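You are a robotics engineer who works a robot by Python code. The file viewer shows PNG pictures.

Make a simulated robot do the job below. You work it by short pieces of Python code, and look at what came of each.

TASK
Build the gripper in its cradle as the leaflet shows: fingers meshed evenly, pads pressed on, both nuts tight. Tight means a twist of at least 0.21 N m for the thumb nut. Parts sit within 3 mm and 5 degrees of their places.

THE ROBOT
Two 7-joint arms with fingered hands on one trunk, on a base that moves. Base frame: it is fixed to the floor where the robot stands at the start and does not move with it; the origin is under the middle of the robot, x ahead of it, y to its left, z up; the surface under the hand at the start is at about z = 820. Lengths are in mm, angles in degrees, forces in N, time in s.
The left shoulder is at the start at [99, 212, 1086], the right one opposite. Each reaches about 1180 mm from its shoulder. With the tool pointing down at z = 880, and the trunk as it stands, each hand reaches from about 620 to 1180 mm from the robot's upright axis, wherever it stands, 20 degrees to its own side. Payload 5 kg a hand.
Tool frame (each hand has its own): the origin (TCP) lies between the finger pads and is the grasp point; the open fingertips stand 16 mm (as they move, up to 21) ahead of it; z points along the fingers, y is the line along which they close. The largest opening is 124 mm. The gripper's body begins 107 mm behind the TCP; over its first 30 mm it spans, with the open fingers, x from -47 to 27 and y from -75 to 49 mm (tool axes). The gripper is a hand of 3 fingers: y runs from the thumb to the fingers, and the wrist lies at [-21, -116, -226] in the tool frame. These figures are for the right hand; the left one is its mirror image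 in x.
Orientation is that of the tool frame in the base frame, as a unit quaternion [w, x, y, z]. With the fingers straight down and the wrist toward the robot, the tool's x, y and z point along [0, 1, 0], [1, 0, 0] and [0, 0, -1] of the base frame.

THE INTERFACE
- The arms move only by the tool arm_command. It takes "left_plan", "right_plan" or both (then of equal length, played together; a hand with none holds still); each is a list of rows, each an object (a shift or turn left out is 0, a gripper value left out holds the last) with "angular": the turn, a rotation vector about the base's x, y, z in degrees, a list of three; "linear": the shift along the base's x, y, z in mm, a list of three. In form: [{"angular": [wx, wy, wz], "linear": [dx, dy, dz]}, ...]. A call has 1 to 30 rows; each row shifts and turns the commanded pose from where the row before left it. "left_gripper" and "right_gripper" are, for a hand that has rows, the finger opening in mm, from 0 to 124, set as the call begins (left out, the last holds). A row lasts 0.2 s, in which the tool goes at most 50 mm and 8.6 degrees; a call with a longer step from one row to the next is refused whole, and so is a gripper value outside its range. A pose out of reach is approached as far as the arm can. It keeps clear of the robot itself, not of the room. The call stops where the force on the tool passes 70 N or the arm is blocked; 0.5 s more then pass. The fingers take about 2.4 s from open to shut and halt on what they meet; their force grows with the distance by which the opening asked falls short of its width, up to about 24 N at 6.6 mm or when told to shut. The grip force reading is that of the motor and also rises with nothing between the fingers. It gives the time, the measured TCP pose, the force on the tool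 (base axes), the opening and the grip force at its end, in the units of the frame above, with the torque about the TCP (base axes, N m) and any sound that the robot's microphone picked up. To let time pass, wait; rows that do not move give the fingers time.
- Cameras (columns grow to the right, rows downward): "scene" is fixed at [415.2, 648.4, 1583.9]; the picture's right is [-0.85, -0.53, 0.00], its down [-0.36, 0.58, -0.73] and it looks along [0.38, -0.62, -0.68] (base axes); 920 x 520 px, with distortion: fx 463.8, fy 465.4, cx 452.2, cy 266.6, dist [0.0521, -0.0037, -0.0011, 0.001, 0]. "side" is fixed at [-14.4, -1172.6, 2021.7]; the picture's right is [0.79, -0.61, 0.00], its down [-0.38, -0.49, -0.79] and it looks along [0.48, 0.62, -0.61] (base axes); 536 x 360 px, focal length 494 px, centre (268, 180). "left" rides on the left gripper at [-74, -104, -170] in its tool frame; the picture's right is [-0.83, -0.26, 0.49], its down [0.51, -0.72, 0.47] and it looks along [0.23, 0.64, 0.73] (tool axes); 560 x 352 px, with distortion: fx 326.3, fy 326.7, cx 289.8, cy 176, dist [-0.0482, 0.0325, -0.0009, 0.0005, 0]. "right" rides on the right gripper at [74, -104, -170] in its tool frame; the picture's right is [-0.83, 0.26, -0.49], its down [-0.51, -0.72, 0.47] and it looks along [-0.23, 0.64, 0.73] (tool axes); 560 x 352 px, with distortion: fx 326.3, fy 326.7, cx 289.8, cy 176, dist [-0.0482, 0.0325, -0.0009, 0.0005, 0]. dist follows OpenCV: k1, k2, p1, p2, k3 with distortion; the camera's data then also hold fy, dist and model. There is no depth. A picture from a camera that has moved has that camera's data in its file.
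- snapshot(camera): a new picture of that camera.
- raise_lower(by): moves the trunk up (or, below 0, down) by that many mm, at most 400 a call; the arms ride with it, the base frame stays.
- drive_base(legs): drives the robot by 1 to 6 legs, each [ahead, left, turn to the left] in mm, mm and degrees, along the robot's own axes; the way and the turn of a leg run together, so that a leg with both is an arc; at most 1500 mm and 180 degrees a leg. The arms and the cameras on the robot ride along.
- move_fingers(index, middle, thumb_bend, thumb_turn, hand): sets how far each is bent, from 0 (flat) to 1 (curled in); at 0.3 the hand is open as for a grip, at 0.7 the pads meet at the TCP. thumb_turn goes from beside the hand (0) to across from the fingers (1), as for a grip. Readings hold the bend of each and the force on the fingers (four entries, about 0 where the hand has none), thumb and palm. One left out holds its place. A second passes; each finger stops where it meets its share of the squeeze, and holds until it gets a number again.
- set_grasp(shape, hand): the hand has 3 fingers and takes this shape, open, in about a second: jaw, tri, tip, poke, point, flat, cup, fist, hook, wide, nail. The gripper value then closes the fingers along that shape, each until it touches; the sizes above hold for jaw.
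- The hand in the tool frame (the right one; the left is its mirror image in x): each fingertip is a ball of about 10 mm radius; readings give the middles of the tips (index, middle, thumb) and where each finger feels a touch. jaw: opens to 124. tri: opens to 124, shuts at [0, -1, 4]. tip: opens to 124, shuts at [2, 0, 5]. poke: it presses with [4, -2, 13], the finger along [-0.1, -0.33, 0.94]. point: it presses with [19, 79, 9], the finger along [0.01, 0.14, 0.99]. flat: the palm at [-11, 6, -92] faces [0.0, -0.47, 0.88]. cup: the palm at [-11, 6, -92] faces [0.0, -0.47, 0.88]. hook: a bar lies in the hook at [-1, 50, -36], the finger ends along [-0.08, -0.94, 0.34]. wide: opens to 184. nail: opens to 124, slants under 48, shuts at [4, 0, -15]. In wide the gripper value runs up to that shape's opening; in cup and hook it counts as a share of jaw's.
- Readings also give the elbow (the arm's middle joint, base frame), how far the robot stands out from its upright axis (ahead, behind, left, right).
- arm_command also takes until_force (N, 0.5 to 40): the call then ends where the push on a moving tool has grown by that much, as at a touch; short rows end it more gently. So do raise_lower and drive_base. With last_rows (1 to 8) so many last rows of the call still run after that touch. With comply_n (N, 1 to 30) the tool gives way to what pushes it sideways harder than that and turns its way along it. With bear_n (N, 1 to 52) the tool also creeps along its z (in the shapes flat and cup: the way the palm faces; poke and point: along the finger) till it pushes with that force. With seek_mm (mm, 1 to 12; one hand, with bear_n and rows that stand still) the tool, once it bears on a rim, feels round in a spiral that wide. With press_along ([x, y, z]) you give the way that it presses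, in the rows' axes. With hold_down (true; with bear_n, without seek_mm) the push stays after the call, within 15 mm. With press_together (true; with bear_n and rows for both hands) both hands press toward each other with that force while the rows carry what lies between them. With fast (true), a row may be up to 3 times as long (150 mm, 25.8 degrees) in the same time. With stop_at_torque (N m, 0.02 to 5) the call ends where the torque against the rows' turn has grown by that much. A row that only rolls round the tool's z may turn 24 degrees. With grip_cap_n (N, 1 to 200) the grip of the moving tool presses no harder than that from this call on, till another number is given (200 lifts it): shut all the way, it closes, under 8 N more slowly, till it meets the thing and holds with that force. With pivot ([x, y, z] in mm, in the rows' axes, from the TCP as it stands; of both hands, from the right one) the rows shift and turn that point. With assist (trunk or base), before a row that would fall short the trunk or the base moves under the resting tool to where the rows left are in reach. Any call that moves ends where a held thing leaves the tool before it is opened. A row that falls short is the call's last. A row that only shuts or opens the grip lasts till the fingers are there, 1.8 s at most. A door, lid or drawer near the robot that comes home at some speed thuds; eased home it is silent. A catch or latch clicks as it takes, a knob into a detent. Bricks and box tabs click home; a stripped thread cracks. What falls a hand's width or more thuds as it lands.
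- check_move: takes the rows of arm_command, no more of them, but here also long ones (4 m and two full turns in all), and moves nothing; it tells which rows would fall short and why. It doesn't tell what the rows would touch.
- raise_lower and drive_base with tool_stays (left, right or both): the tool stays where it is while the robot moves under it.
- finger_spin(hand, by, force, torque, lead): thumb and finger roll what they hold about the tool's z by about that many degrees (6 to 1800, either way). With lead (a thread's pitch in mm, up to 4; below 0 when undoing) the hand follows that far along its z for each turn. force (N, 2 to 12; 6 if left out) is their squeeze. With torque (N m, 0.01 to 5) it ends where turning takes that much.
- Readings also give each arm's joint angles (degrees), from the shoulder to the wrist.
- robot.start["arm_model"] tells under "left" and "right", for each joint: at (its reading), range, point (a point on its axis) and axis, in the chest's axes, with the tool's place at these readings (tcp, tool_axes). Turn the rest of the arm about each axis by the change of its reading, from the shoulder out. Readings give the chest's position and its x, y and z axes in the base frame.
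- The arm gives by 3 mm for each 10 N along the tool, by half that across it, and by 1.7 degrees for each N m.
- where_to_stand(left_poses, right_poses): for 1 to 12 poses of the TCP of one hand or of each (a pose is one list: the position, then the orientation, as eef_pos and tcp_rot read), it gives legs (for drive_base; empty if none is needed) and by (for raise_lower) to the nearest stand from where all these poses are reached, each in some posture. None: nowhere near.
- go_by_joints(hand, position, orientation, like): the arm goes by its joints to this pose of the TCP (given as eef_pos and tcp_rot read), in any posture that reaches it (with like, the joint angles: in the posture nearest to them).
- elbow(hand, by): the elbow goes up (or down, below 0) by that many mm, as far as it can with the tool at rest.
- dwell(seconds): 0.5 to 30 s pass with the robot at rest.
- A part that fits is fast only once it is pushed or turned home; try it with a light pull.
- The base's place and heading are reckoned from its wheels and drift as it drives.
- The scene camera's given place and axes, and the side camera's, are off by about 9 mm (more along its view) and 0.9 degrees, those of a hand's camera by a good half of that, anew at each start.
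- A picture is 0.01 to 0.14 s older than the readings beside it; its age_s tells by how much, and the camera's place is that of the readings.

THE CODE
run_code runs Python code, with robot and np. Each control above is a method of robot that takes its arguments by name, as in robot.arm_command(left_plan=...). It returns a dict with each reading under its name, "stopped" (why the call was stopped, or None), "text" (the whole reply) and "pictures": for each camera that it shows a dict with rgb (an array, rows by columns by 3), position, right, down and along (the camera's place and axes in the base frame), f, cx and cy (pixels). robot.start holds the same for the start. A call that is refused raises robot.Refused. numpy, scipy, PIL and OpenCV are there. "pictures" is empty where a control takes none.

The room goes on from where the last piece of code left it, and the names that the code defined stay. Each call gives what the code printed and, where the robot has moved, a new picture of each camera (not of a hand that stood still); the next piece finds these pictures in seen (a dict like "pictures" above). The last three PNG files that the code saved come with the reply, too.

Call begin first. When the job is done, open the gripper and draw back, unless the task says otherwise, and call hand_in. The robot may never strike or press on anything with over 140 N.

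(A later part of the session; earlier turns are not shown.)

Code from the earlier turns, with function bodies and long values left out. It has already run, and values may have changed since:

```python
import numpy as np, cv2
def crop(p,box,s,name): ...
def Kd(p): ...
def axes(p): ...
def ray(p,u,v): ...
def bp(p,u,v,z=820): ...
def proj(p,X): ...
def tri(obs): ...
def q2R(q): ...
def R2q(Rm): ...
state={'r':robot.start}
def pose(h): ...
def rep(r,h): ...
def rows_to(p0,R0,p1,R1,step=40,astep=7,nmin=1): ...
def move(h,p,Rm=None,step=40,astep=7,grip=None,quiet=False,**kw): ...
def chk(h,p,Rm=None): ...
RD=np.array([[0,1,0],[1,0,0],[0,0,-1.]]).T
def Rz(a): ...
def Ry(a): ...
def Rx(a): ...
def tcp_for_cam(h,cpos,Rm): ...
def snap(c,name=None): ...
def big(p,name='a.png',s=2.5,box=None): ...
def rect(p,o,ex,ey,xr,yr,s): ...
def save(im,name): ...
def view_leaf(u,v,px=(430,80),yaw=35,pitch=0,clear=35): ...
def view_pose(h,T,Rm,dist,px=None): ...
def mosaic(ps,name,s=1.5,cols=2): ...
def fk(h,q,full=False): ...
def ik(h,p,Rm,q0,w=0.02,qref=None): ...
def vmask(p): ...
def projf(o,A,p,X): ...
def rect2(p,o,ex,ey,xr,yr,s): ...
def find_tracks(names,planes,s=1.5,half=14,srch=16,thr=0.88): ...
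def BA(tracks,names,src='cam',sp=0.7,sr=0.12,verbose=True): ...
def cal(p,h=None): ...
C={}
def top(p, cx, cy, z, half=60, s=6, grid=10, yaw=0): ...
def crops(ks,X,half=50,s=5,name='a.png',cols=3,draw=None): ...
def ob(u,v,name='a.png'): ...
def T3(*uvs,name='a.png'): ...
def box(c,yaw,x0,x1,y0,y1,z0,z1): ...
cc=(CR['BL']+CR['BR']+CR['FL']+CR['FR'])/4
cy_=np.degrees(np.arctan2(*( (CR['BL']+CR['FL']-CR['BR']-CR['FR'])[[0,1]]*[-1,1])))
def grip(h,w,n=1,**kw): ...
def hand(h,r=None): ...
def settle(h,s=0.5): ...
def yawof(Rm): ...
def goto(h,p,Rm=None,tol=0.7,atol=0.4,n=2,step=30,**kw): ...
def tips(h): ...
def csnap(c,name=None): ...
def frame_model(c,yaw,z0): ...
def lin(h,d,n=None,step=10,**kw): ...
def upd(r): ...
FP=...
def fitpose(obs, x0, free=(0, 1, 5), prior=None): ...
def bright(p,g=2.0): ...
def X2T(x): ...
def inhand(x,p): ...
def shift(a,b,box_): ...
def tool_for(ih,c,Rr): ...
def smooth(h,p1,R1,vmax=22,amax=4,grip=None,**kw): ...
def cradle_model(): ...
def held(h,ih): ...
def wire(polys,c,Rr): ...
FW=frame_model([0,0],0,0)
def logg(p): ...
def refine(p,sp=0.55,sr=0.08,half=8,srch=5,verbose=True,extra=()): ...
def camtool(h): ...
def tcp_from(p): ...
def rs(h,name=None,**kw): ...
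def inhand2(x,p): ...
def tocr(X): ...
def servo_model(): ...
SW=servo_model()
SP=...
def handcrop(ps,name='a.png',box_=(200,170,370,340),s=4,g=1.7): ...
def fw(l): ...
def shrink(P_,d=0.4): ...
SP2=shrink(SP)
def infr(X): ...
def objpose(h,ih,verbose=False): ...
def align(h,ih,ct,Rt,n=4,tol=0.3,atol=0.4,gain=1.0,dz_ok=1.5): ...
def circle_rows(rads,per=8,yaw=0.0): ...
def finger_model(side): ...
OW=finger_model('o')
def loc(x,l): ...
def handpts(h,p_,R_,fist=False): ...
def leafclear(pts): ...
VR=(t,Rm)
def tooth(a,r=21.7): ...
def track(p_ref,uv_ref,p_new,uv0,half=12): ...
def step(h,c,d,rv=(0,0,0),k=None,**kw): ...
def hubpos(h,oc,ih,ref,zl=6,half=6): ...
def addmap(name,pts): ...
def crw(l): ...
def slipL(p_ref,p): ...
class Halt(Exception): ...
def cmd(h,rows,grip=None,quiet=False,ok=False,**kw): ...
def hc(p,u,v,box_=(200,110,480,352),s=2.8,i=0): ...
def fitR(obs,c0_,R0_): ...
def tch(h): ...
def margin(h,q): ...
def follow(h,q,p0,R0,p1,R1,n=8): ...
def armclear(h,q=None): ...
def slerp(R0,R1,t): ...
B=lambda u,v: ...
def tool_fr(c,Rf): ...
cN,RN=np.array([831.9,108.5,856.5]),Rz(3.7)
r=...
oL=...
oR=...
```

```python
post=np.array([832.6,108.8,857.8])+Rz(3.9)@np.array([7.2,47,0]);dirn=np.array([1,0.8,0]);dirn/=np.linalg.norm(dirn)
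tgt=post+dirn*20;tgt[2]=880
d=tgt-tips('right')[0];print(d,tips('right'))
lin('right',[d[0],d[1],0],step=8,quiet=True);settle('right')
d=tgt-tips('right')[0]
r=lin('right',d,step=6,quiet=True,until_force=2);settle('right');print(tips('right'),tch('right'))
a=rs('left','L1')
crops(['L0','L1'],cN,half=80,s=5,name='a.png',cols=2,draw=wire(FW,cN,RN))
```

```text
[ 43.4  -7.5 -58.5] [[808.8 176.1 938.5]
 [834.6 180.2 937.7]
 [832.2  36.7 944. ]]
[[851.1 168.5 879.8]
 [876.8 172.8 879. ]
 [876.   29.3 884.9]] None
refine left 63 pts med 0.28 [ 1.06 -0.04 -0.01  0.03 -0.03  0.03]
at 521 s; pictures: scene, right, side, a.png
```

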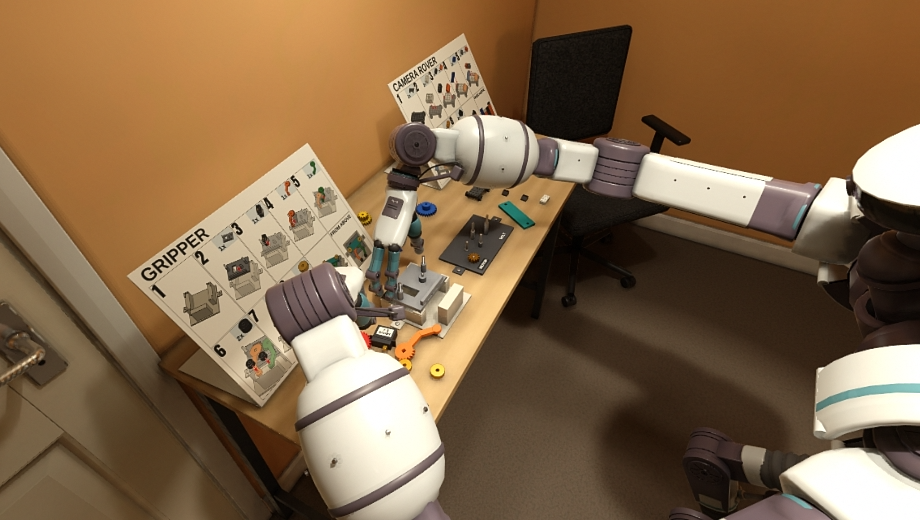

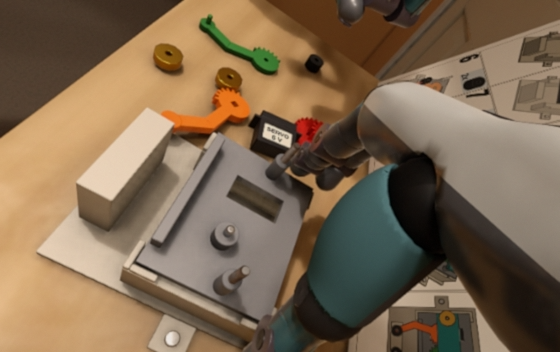

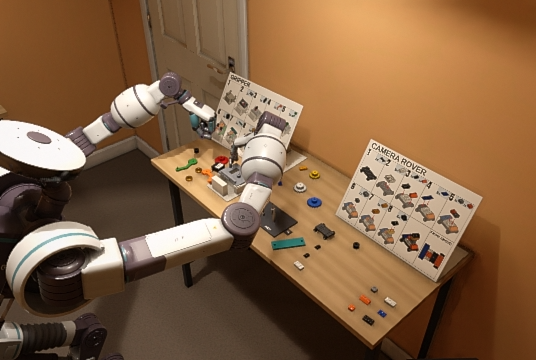

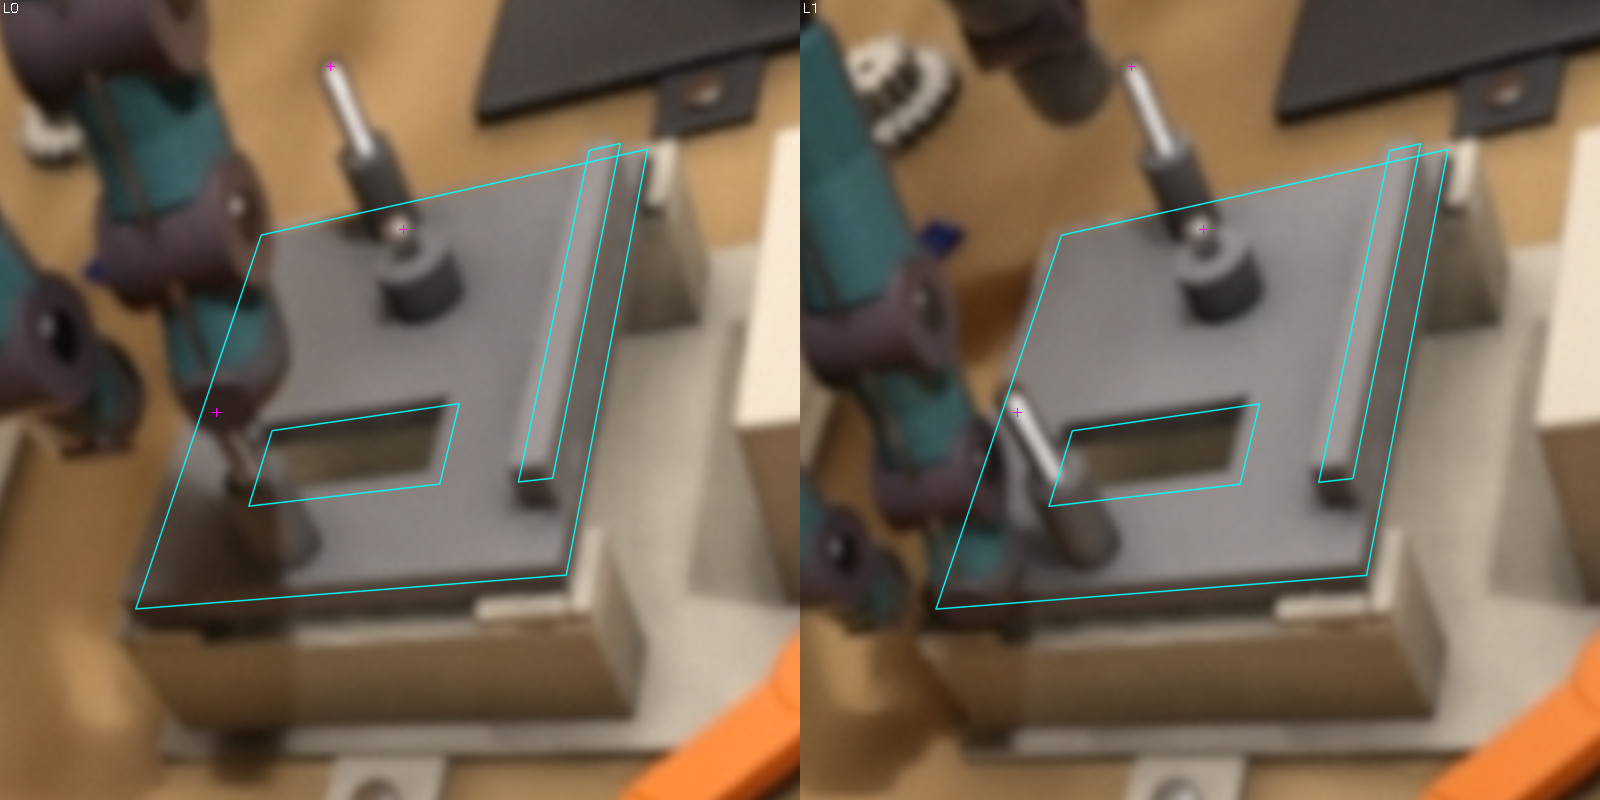

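```python
ref=C['L1'];uv=proj(ref,cN+RN@np.array([-40,43,16]))[0]
print('seated would be about +',(np.array([525,478])-np.array([519,466]))/5)
for i in range(9):
    r=lin('right',-dirn*1.0,n=1,quiet=True,ok=True);r=settle('right')
    q=csnap('left');u,cc2=track(ref,uv,q,uv,half=8)
    print(i,tips('right')[0],(u-uv).round(2),round(cc2,2),r['right_mean force'],tch('right'),r['right_finger forces'][0],r.get('sound'))
    if (u-uv)[1]>1.8 or r['right_finger forces'][0]>2: break
a=rs('left','L2')
crops(['L1','L2'],cN,half=80,s=5,name='a.png',cols=2,draw=wire(FW,cN,RN))
```

```text
seated would be about + [1.2 2.4]
0 [849.4 168.4 879.3] [-0.1  0. ] 1.0 [-0.03, 0.1, -0.35] None 0.0 None
1 [850.2 167.4 881.5] [-0.1  0. ] 1.0 [0.26, 0.03, 0.38] None 0.0 None
2 [847.9 166.  880.3] [-0. -0.] 1.0 [-0.03, 0.16, 0.33] None 0.0 None
3 [848.1 166.2 879.8] [-0.  0.] 1.0 [-0.04, 0.36, -0.05] None 0.2 None
4 [849.5 164.8 881.7] [1.3 2.6] 0.98 [0.6, 0.05, 0.04] [[19.6, 61.2, 1.5], None, None] 0.7 None
refine left 53 pts med 0.22 [ 0.77  0.14 -0.1   0.01 -0.04  0.03]
at 526 s; pictures: scene, right, side, a.png
```

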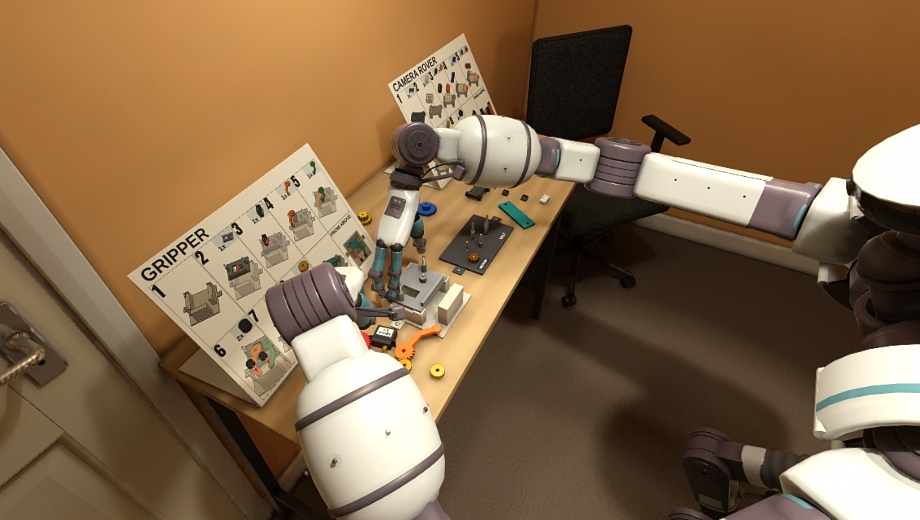

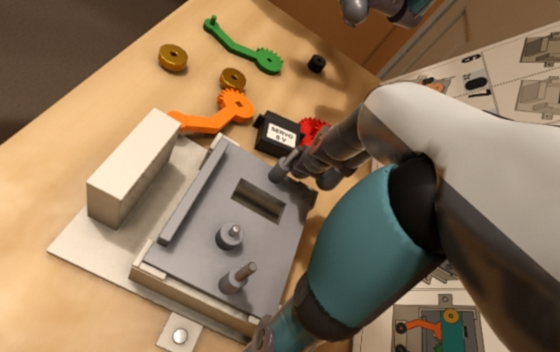

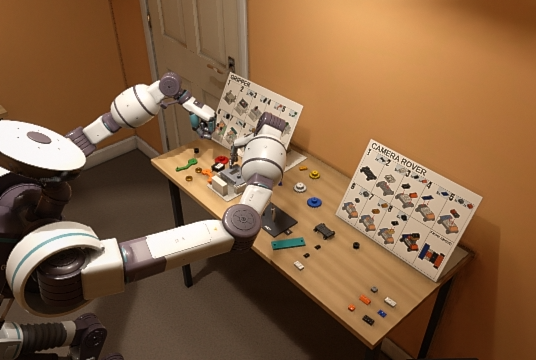

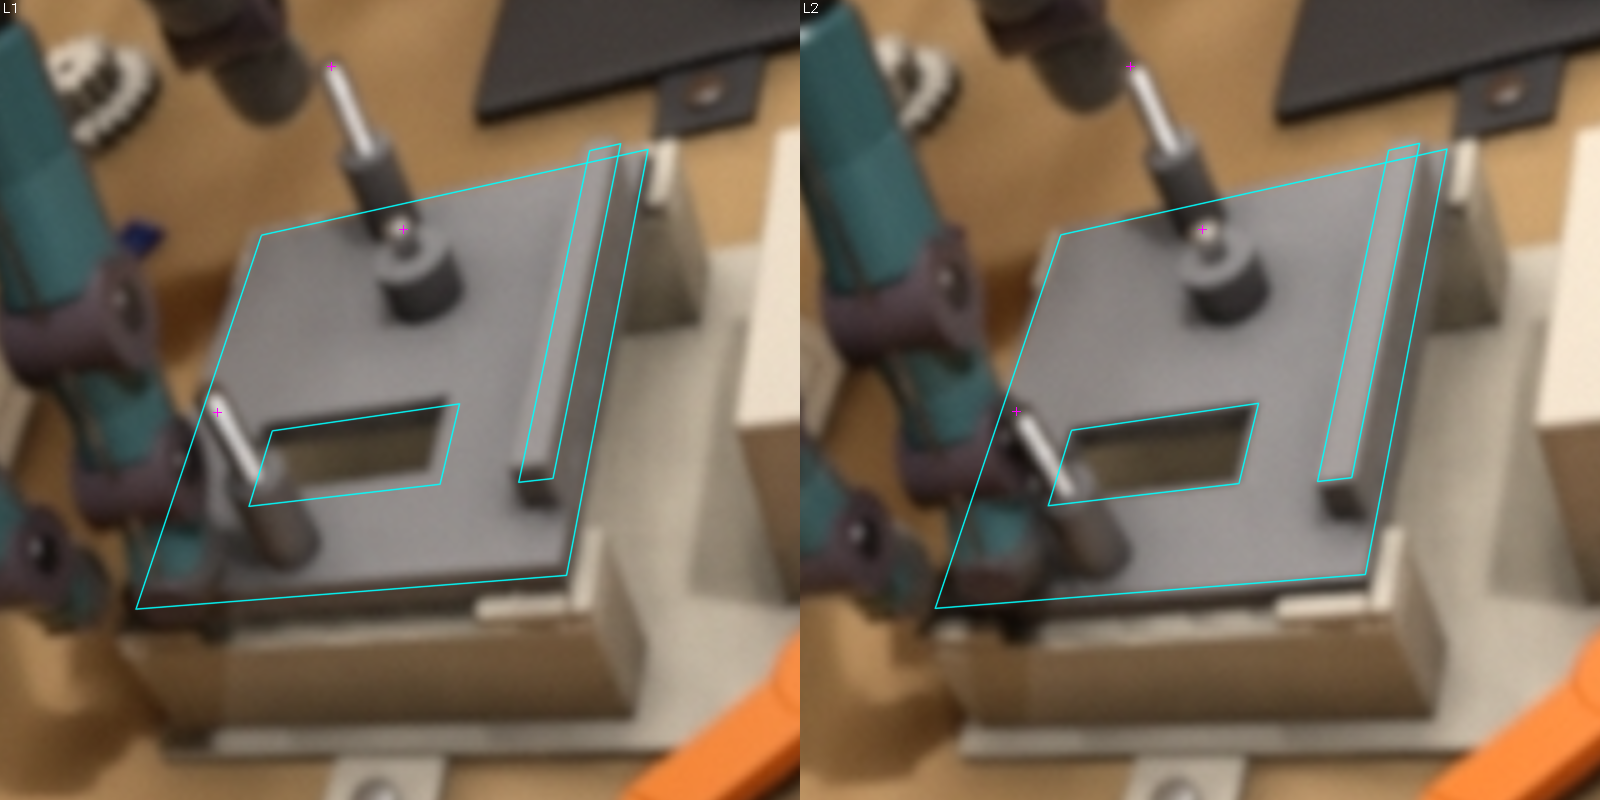

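```python
r=lin('right',dirn*6,n=2,quiet=True,ok=True)
def lift(h,z,step=10):
    for i in range(4):
        dz=z-pose(h)[0][2]
        if dz<3: return
        lin(h,[0,0,dz],step=step,quiet=True,ok=True)
    if z-pose(h)[0][2]>3: raise Halt('lift short')
lift('right',965)
r=upd(robot.set_grasp(shape='fist',hand='right'))
smooth('right',VR[0]+[0,0,5],VR[1],vmax=15,amax=3,quiet=True);settle('right')
a=rs('left','L0'); b=rs('right','R0')
crops(['L0','R0'],cN,half=80,s=5,name='a.png',cols=2,draw=wire(FW,cN,RN))
crops(['L0','R0'],[790,230,830],half=80,s=5,name='b.png',cols=2)
```

```text
refine left 35 pts med 0.86 [ 0.66  0.08 -0.16  0.02 -0.04  0.05]
refine right 96 pts med 0.29 [ 0.16 -0.04 -1.03  0.04  0.08 -0.03]
at 534 s; pictures: scene, right, side, a.png, b.png
```

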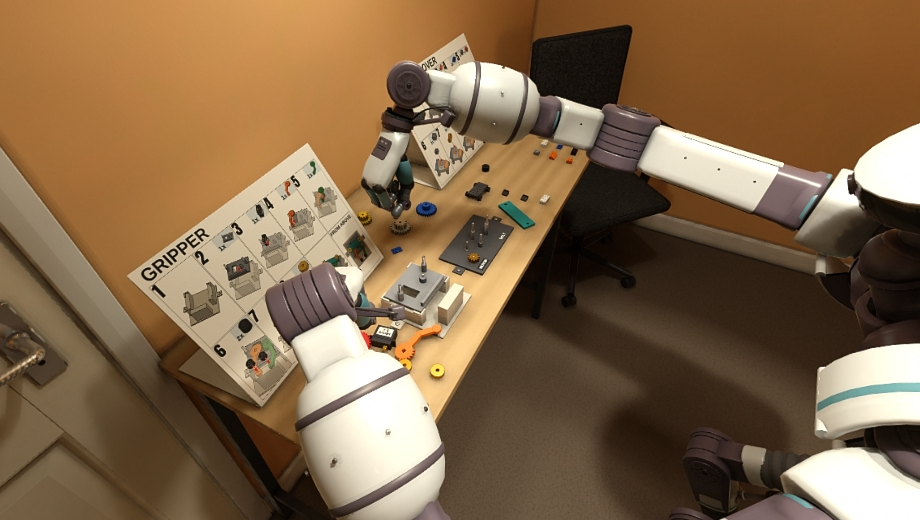

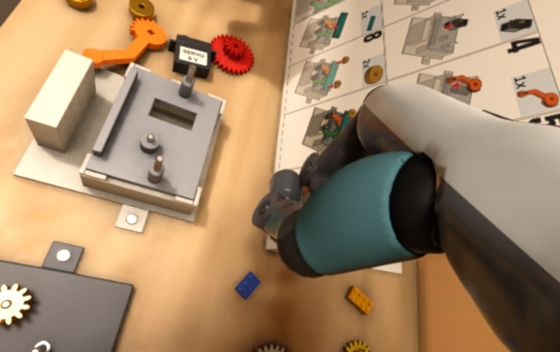

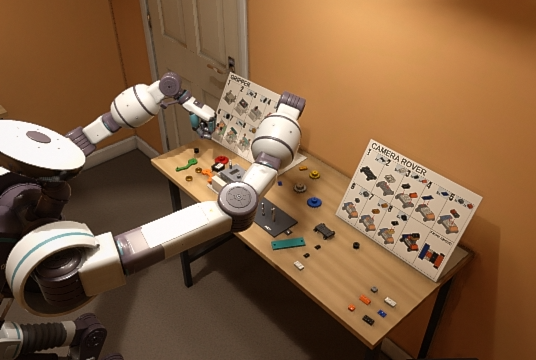

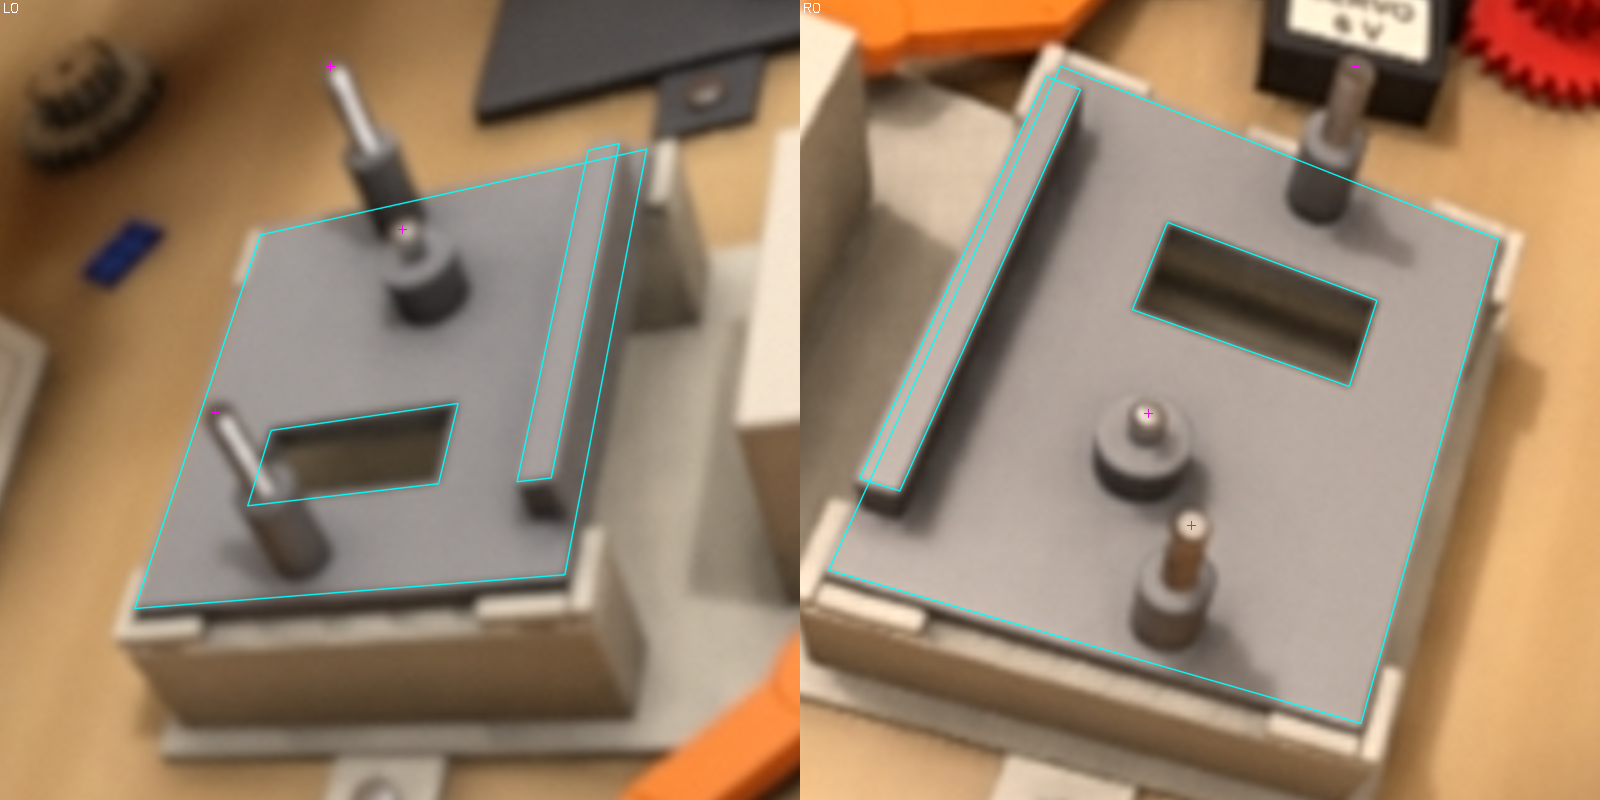

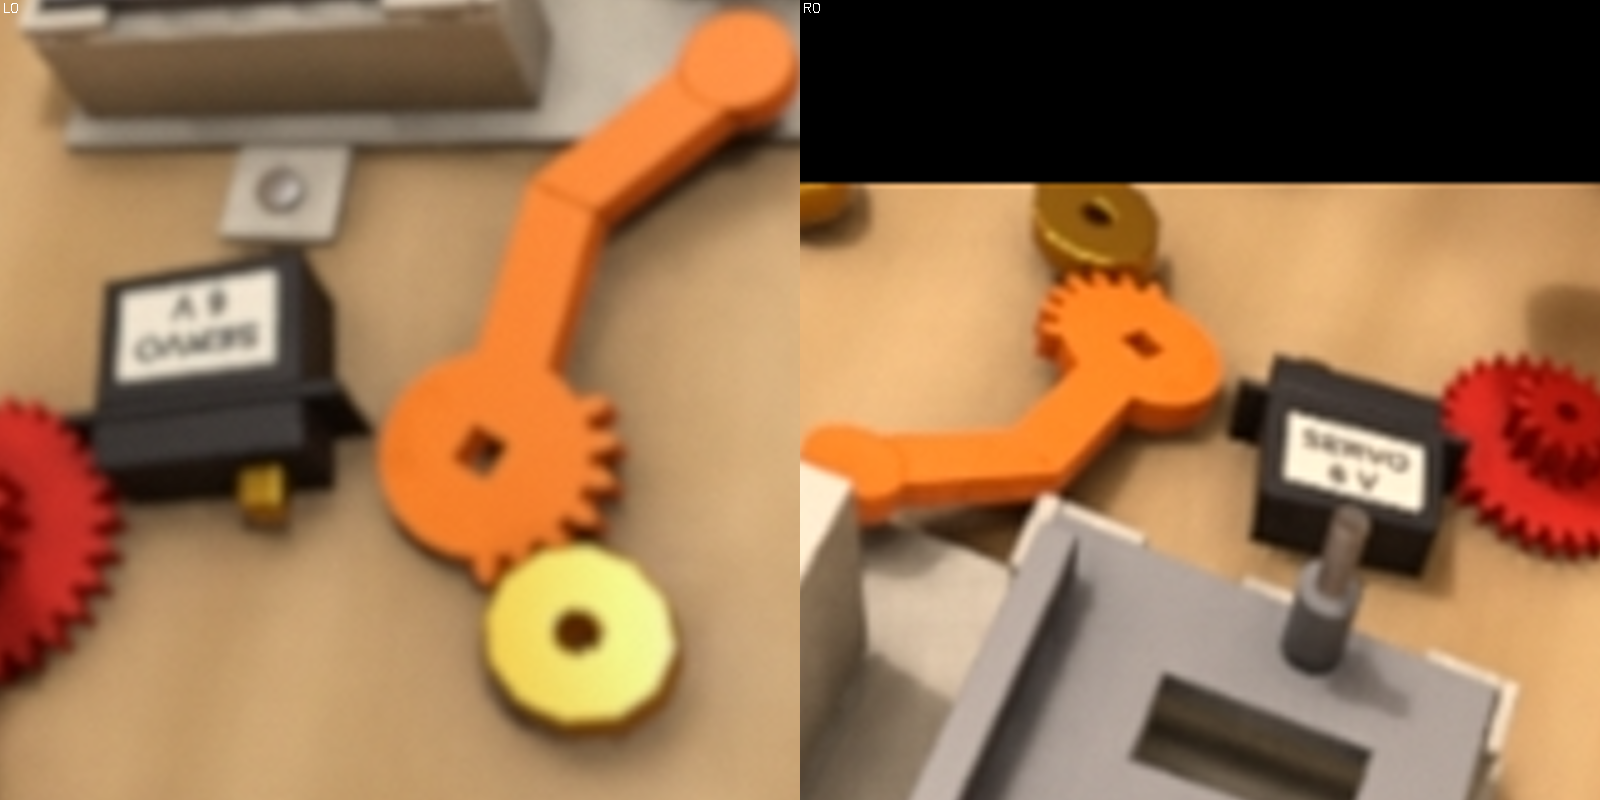

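```python
FRAME=np.array([831.8,108.5,856.5,0,0,3.7])
print(SP,SP2);print([np.array(w).round(1).tolist() if len(w)<12 else len(w) for w in OW]);print([np.array(w).round(1).tolist() for w in SW])
oL=[((0,0,0),B(479,451)),((-78,0,0),B(737,60))]
oR=[((0,0,0),B(1142,343)),((-78,0,0),B(852,452))]
print(tri([oL[0][1],oR[0][1]]),tri([oL[1][1],oR[1][1]]))
print('elbow out',tri([B(534,183),B(1062,474)]),'in',tri([B(598,212),B(1016,431)]))
print('nut1',tri([B(578,632),B(1097,212)]))
```

```text
{'tBL': (20, 10, 38), 'tBR': (20, -10, 38), 'tFL': (-20, 10, 38), 'tFR': (-20, -10, 38), 'bFL': (-20, 10, 0), 'bFR': (-20, -10, 0), 'bBL': (20, 10, 0), 'bBR': (20, -10, 0), 'shaft': (-10, 0, 45), 'tabFL': (-27, 10, 28), 'tabFR': (-27, -10, 28), 'tabBL': (27, 10, 28), 'tabBR': (27, -10, 28)} {'tBL': (np.float64(19.6), np.float64(9.6), 38), 'tBR': (np.float64(19.6), np.float64(-9.6), 38), 'tFL': (np.float64(-19.6), np.float64(9.6), 38), 'tFR': (np.float64(-19.6), np.float64(-9.6), 38), 'bFL': (np.float64(-19.6), np.float64(9.6), 0), 'bFR': (np.float64(-19.6), np.float64(-9.6), 0), 'bBL': (np.float64(19.6), np.float64(9.6), 0), 'bBR': (np.float64(19.6), np.float64(-9.6), 0), 'shaft': (-10, 0, 45), 'tabFL': (np.float64(-26.6), np.float64(9.6), 28), 'tabFR': (np.float64(-26.6), np.float64(-9.6), 28), 'tabBL': (np.float64(26.6), np.float64(9.6), 28), 'tabBR': (np.float64(26.6), np.float64(-9.6), 28)}
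[[[13.1, -11.6, 6.0], [15.3, -12.9, 6.0], [17.4, -13.5, 6.0], [18.2, -12.4, 6.0], [17.0, -10.5, 6.0], [15.1, -8.9, 6.0]], [[8.9, -15.1, 6.0], [10.5, -17.0, 6.0], [12.4, -18.2, 6.0], [13.5, -17.4, 6.0], [12.9, -15.3, 6.0], [11.6, -13.1, 6.0]], [[3.8, -17.1, 6.0], [4.8, -19.4, 6.0], [6.2, -21.1, 6.0], [7.4, -20.7, 6.0], [7.6, -18.5, 6.0], [7.0, -16.0, 6.0]], [[-1.7, -17.4, 6.0], [-1.5, -19.9, 6.0], [-0.7, -22.0, 6.0], [0.7, -22.0, 6.0], [1.5, -19.9, 6.0], [1.7, -17.4, 6.0]], [[-7.0, -16.0, 6.0], [-7.6, -18.5, 6.0], [-7.4, -20.7, 6.0], [-6.2, -21.1, 6.0], [-4.8, -19.4, 6.0], [-3.8, -17.1, 6.0]], [[-11.6, -13.1, 6.0], [-12.9, -15.3, 6.0], [-13.5, -17.4, 6.0], [-12.4, -18.2, 6.0], [-10.5, -17.0, 6.0], [-8.9, -15.1, 6.0]], [[-15.1, -8.9, 6.0], [-17.0, -10.5, 6.0], [-18.2, -12.4, 6.0], [-17.4, -13.5, 6.0], [-15.3, -12.9, 6.0], [-13.1, -11.6, 6.0]], 37, 37, [[-15.0, 10.5, 6.0], [-45.2, 19.2, 6.0], [-71.0, 8.8, 6.0]], [[-17.5, -1.2, 6.0], [-45.2, 6.6, 6.0], [-70.0, -3.2, 6.0]], [[-45.2, 19.2, 6.0], [-45.2, 6.6, 6.0]], [[3.4, 3.4, 6.0], [3.4, -3.4, 6.0], [-3.4, -3.4, 6.0], [-3.4, 3.4, 6.0], [3.4, 3.4, 6.0]], [[-78, 0, 15]]]
[[[-20.0, -10.0, 38.0], [20.0, -10.0, 38.0], [20.0, 10.0, 38.0], [-20.0, 10.0, 38.0], [-20.0, -10.0, 38.0]], [[-20.0, -10.0, 0.0], [20.0, -10.0, 0.0], [20.0, 10.0, 0.0], [-20.0, 10.0, 0.0], [-20.0, -10.0, 0.0]], [[-20.0, -10.0, 0.0], [-20.0, -10.0, 38.0]], [[20.0, -10.0, 0.0], [20.0, -10.0, 38.0]], [[20.0, 10.0, 0.0], [20.0, 10.0, 38.0]], [[-20.0, 10.0, 0.0], [-20.0, 10.0, 38.0]], [[-27.0, -10.0, 28.0], [27.0, -10.0, 28.0], [27.0, 10.0, 28.0], [-27.0, 10.0, 28.0], [-27.0, -10.0, 28.0]], [[-13.2, -3.2, 45.0], [-6.8, -3.2, 45.0], [-6.8, 3.2, 45.0], [-13.2, 3.2, 45.0], [-13.2, -3.2, 45.0]]]
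(array([774.1, 237.4, 830.2]), [0.0, 0.0]) (array([743.2, 167.6, 844. ]), [0.1, 0.1])
elbow out (array([774.4, 189.2, 836.6]), [0.8, 0.8]) in (array([762.7, 194.3, 836.6]), [0.9, 0.9])
nut1 (array([752.6, 264.8, 832.5]), [0.2, 0.2])
at 534 s; pictures: none, as the robot has not moved
```

```python
ex=np.array([774.1,237.4,830.2])-np.array([743.2,167.6,844.]);ex/=np.linalg.norm(ex)
ez=np.array([0,0,-1.]);ez-=ex*(ez@ex);ez/=np.linalg.norm(ez);RO=np.c_[ex,np.cross(ez,ex),ez];cO=np.array([774.1,237.4,830.2])
oO=oL+oR+[((-45.2,19.2,0),B(534,183)),((-45.2,19.2,0),B(1062,474)),((-45.2,6.6,0),B(598,212)),((-45.2,6.6,0),B(1016,431))]
cO,RO=fitR(oO,cO,RO);print(RO.round(3).tolist())
RS=Rz(0)@Rx(-90);cS=np.array([820,215,830.5])
oS=[(SP['bFR'],B(298,251)),(SP['bBR'],B(106,283)),(SP['tFR'],B(304,441)),(SP['tFL'],B(333,485)),(SP['tabFL'],B(371,433)),(SP['tabFR'],B(340,392)),(SP['bFL'],B(1254,537)),(SP['bBL'],B(1420,573)),(SP['tFR'],B(1277,356)),(SP['bFR'],B(1256,487)),(SP['bBR'],B(1440,527)),(SP['shaft'],B(264,515))]
cS,RS=fitR(oS,cS,RS);print(RS.round(3).tolist())
OW0=[[(q[0],q[1],0 if q[2]==6 else q[2]) for q in w] for w in OW]
crops(['L0','R0'],[790,230,830],half=80,s=5,name='b.png',cols=2,draw=wire(OW0,cO,RO)+wire(SW,cS,RS))
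```

```text
fit [774.4  237.67 829.73] drot [ 1.61  3.66 -0.61] rms 0.6
[[0.397, 0.908, -0.136], [0.901, -0.414, -0.134], [-0.178, -0.07, -0.982]]
fit [830.58 213.21 829.65] drot [-0.5  -1.6  15.51] rms 0.67
[[0.963, 0.029, -0.267], [0.268, -0.005, 0.964], [0.026, -1.0, -0.012]]
at 534 s; pictures: b.png
```

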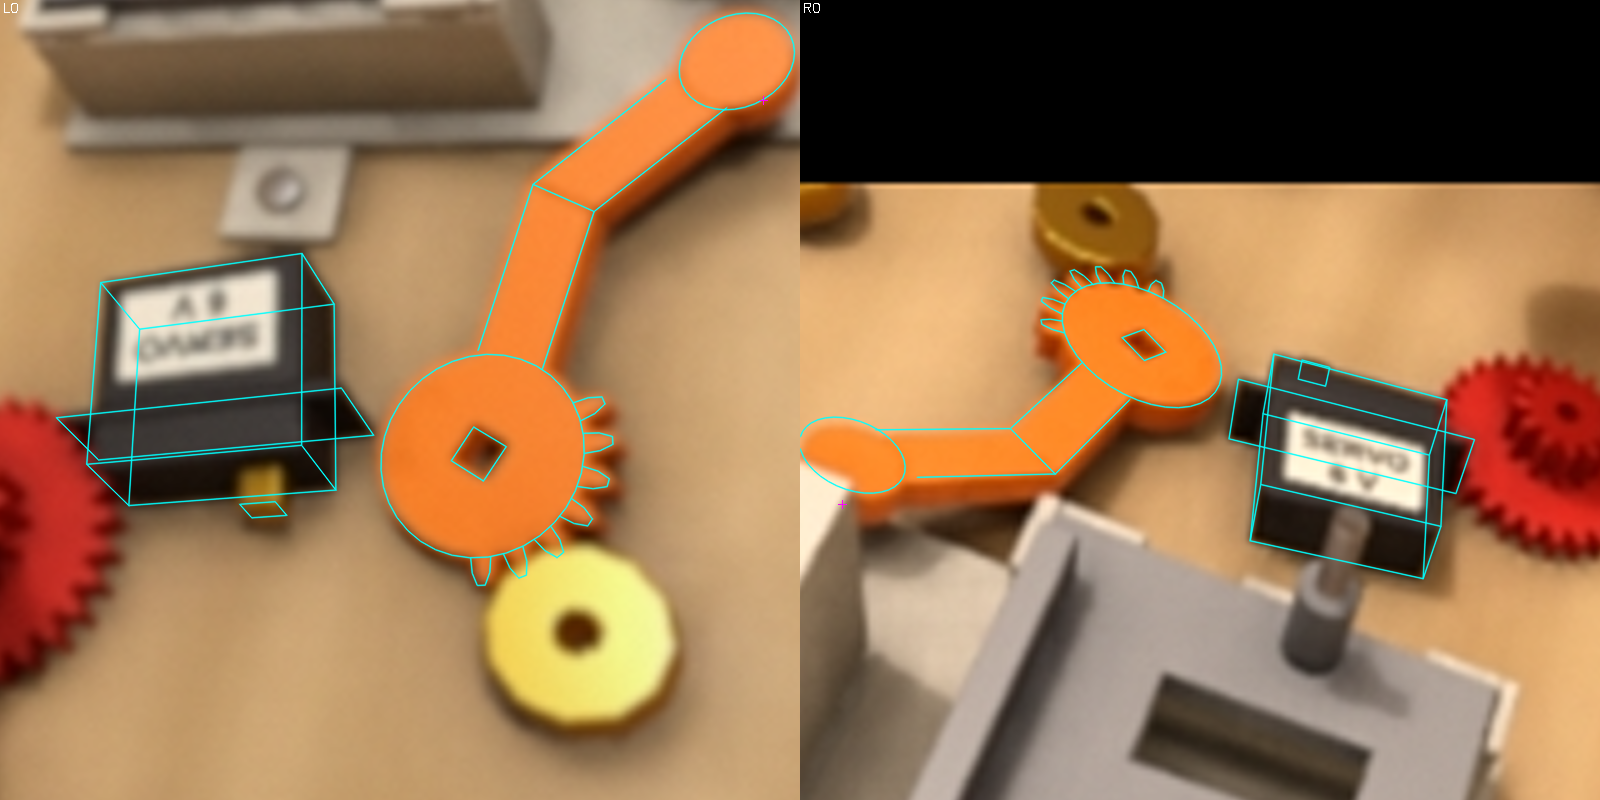

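```python
smooth('right',[880,-40,1010],Rz(60)@RD,vmax=20,amax=4,quiet=True)
for sh in ('nail','tip'):
    r=upd(robot.set_grasp(shape=sh,hand='right'))
    for w in (56,40,24,12):
        r=grip('right',w,n=3,grip_cap_n=10); print(sh,w,r['right_width'],r['right_fingertips'],r['right_bend'])
r=grip('right',24,n=3)
```

```text
nail 56 56.3 [[2.3, 37.9, -7.8], [-13.5, -3.7, -57.3], [1.8, -39.5, -9.5]] [0.57, 0.93, 0.43, 1.0]
nail 40 40.2 [[2.2, 29.9, -13.6], [-13.5, -3.7, -57.3], [2.8, -30.6, -15.8]] [0.67, 0.93, 0.5, 1.0]
nail 24 24.2 [[4.9, 21.2, -13.5], [-13.5, -3.7, -57.3], [2.4, -22.8, -16.8]] [0.72, 0.93, 0.5, 1.0]
nail 12 12.0 [[4.8, 16.1, -13.6], [-12.8, -3.9, -55.6], [1.9, -17.6, -16.7]] [0.73, 0.93, 0.5, 1.0]
tip 56 57.2 [[0.0, 36.6, 5.3], [-13.0, -3.8, -56.7], [0.4, -39.4, 2.8]] [0.51, 0.93, 0.51, 1.0]
tip 40 40.8 [[1.0, 29.9, 5.6], [-13.2, -3.8, -54.9], [0.1, -31.3, 3.2]] [0.56, 0.93, 0.56, 1.0]
tip 24 23.0 [[1.8, 20.7, 5.8], [-12.5, -4.0, -56.8], [0.3, -22.7, 3.8]] [0.62, 0.93, 0.63, 1.0]
tip 12 11.8 [[1.9, 16.4, 6.1], [-12.5, -4.0, -56.8], [0.1, -16.9, 3.2]] [0.64, 0.93, 0.66, 1.0]
at 552 s; pictures: scene, right, side
```

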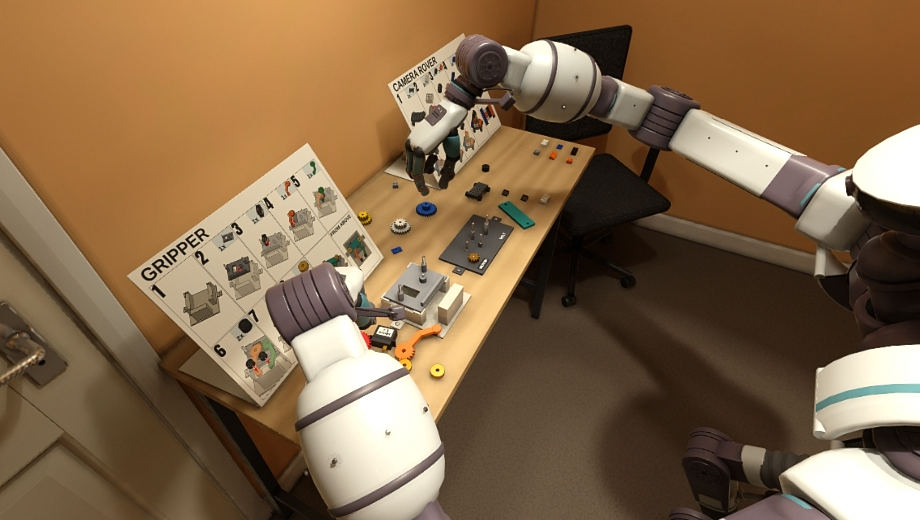

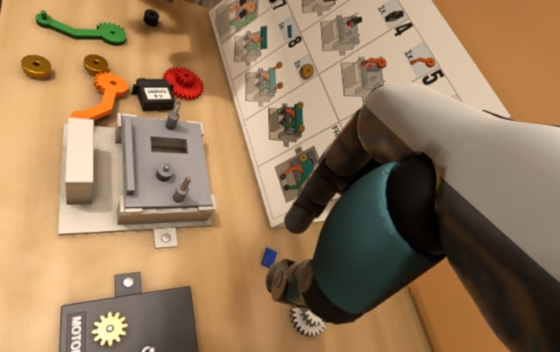

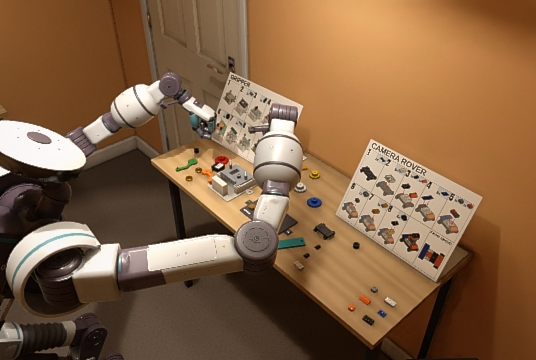

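```python
RS=Rz(15.5)@Rx(-90);cS=np.array([830.6,213.2,830.2])
RRs=Rz(15.5)@RD
pRs=cS+RS@np.array([1,-4.5,11.5])+[0,0,4.5];print(pRs)
Rv=Rz(-65)@Ry(-10)@RD
pv=view_pose('left',[820,225,835],Rv,290,px=(400,120));print(pv,leafclear(handpts('left',pv,Rv,True)))
hpL=handpts('left',pv,Rv,True);hpR=np.r_[handpts('right',pRs,RRs),handpts('right',pRs+[0,0,80],RRs)]
print(np.linalg.norm(hpL[:,None]-hpR[None],axis=2).min())
chk('left',pv,Rv);chk('right',pRs+[0,0,100],RRs)
crops(['L0','R0'],[868,275,830],half=50,s=6,name='b.png',cols=2,draw=[[np.array([868+32*np.cos(a),275+32*np.sin(a),828.5]) for a in np.linspace(0,6.3,40)]])
```

```text
[828.5 224.5 839.2]
[883.3 350.6 872.2] 32.77843619679498
18.343541489562178
every row is in reach
left fingertips at the last pose, as now bent (base frame): [[868.0, 363.0, 938.0], [887.0, 375.0, 938.0], [865.0, 325.0, 898.0]]
every row is in reach
right fingertips at the last pose, as now bent (base frame): [[849.0, 232.0, 933.0], [828.0, 211.0, 995.0], [807.0, 218.0, 936.0]]
at 552 s; pictures: scene, side, b.png
```

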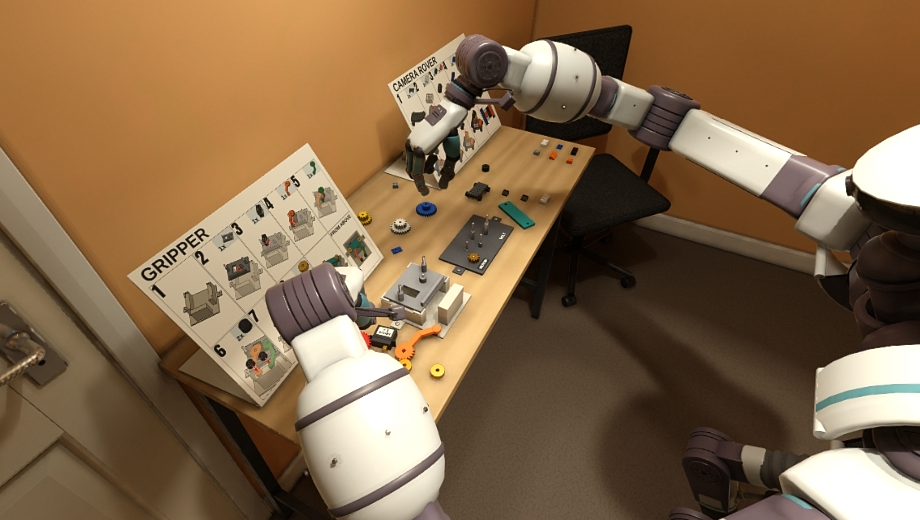

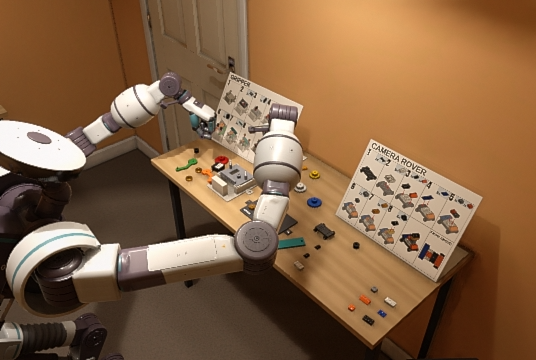

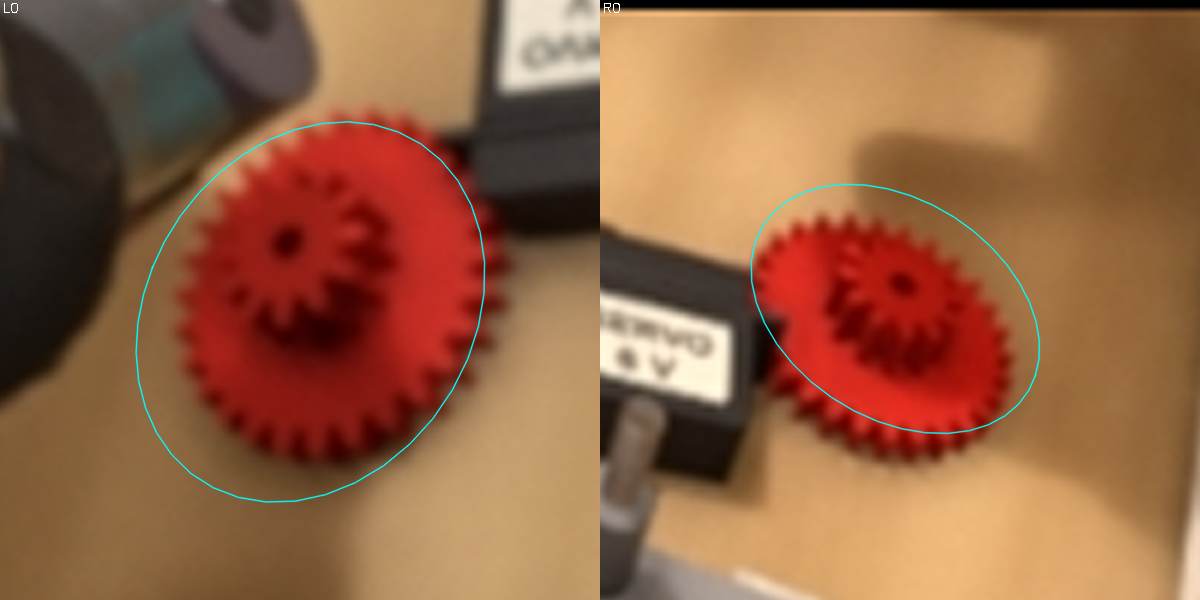

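```python
print(tri([B(287,241),B(903,284)]))
pRs=cS+RS@np.array([0.7,-5.5,10])+[0,0,4.4];print(pRs)
Rv=Rz(-55)@Ry(-5)@RD;pv=np.array([820,425,940.])
hpL=handpts('left',pv,Rv,True);hpR=np.r_[handpts('right',pRs,RRs),handpts('right',pRs+[0,0,80],RRs),handpts('right',pRs+[0,0,140],RRs)]
print(np.linalg.norm(hpL[:,None]-hpR[None],axis=2).min(),leafclear(hpL),leafclear(hpR))
smooth('left',pv,Rv,vmax=15,amax=3,quiet=True)
r=grip('right',48,n=2,grip_cap_n=10)
smooth('right',pRs+[0,-100,130],RRs,vmax=20,amax=4,quiet=True)
smooth('right',pRs+[0,0,75],RRs,vmax=12,amax=4,quiet=True);settle('right')
print(armclear('right'),state['r']['right_joint angles']);hand('right')
a=rs('left','L0'); b=rs('right','R0')
crops(['L0','R0'],[810,225,830],half=80,s=5,name='b.png',cols=2,draw=wire(OW0,cO,RO)+wire(SW,cS,RS))
```

```text
(array([866.5, 269. , 840.5]), [0.1, 0.1])
[828.6 223.  840.1]
105.39203996558521 105.68434744501778 56.11184921446866
(np.float64(281.0), array([ 578., -245., 1084.]), array([ 722.,  170., 1139.]), np.float64(926.0)) [125.7, 8.3, -82.6, 84.0, 56.5, -78.5, 60.8]
tip w 47.5 gf 0.2 tips [[0.8, 34.5, 4.6], [-13.5, -3.8, -55.7], [-0.2, -33.5, 2.2]] ff [0.0, 0.0, 0.1, 0.1, 0.0, 0.0] bend [0.54, 0.93, 0.56, 1.0] {}
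refine left 28 pts med 0.81 [ 0.53 -0.05 -0.13 -0.01 -0.03 -0.08]
refine right 17 pts med 0.54 [ 0.83  0.08 -0.12  0.03 -0.07 -0.01]
at 564 s; pictures: scene, right, left, side, b.png
```

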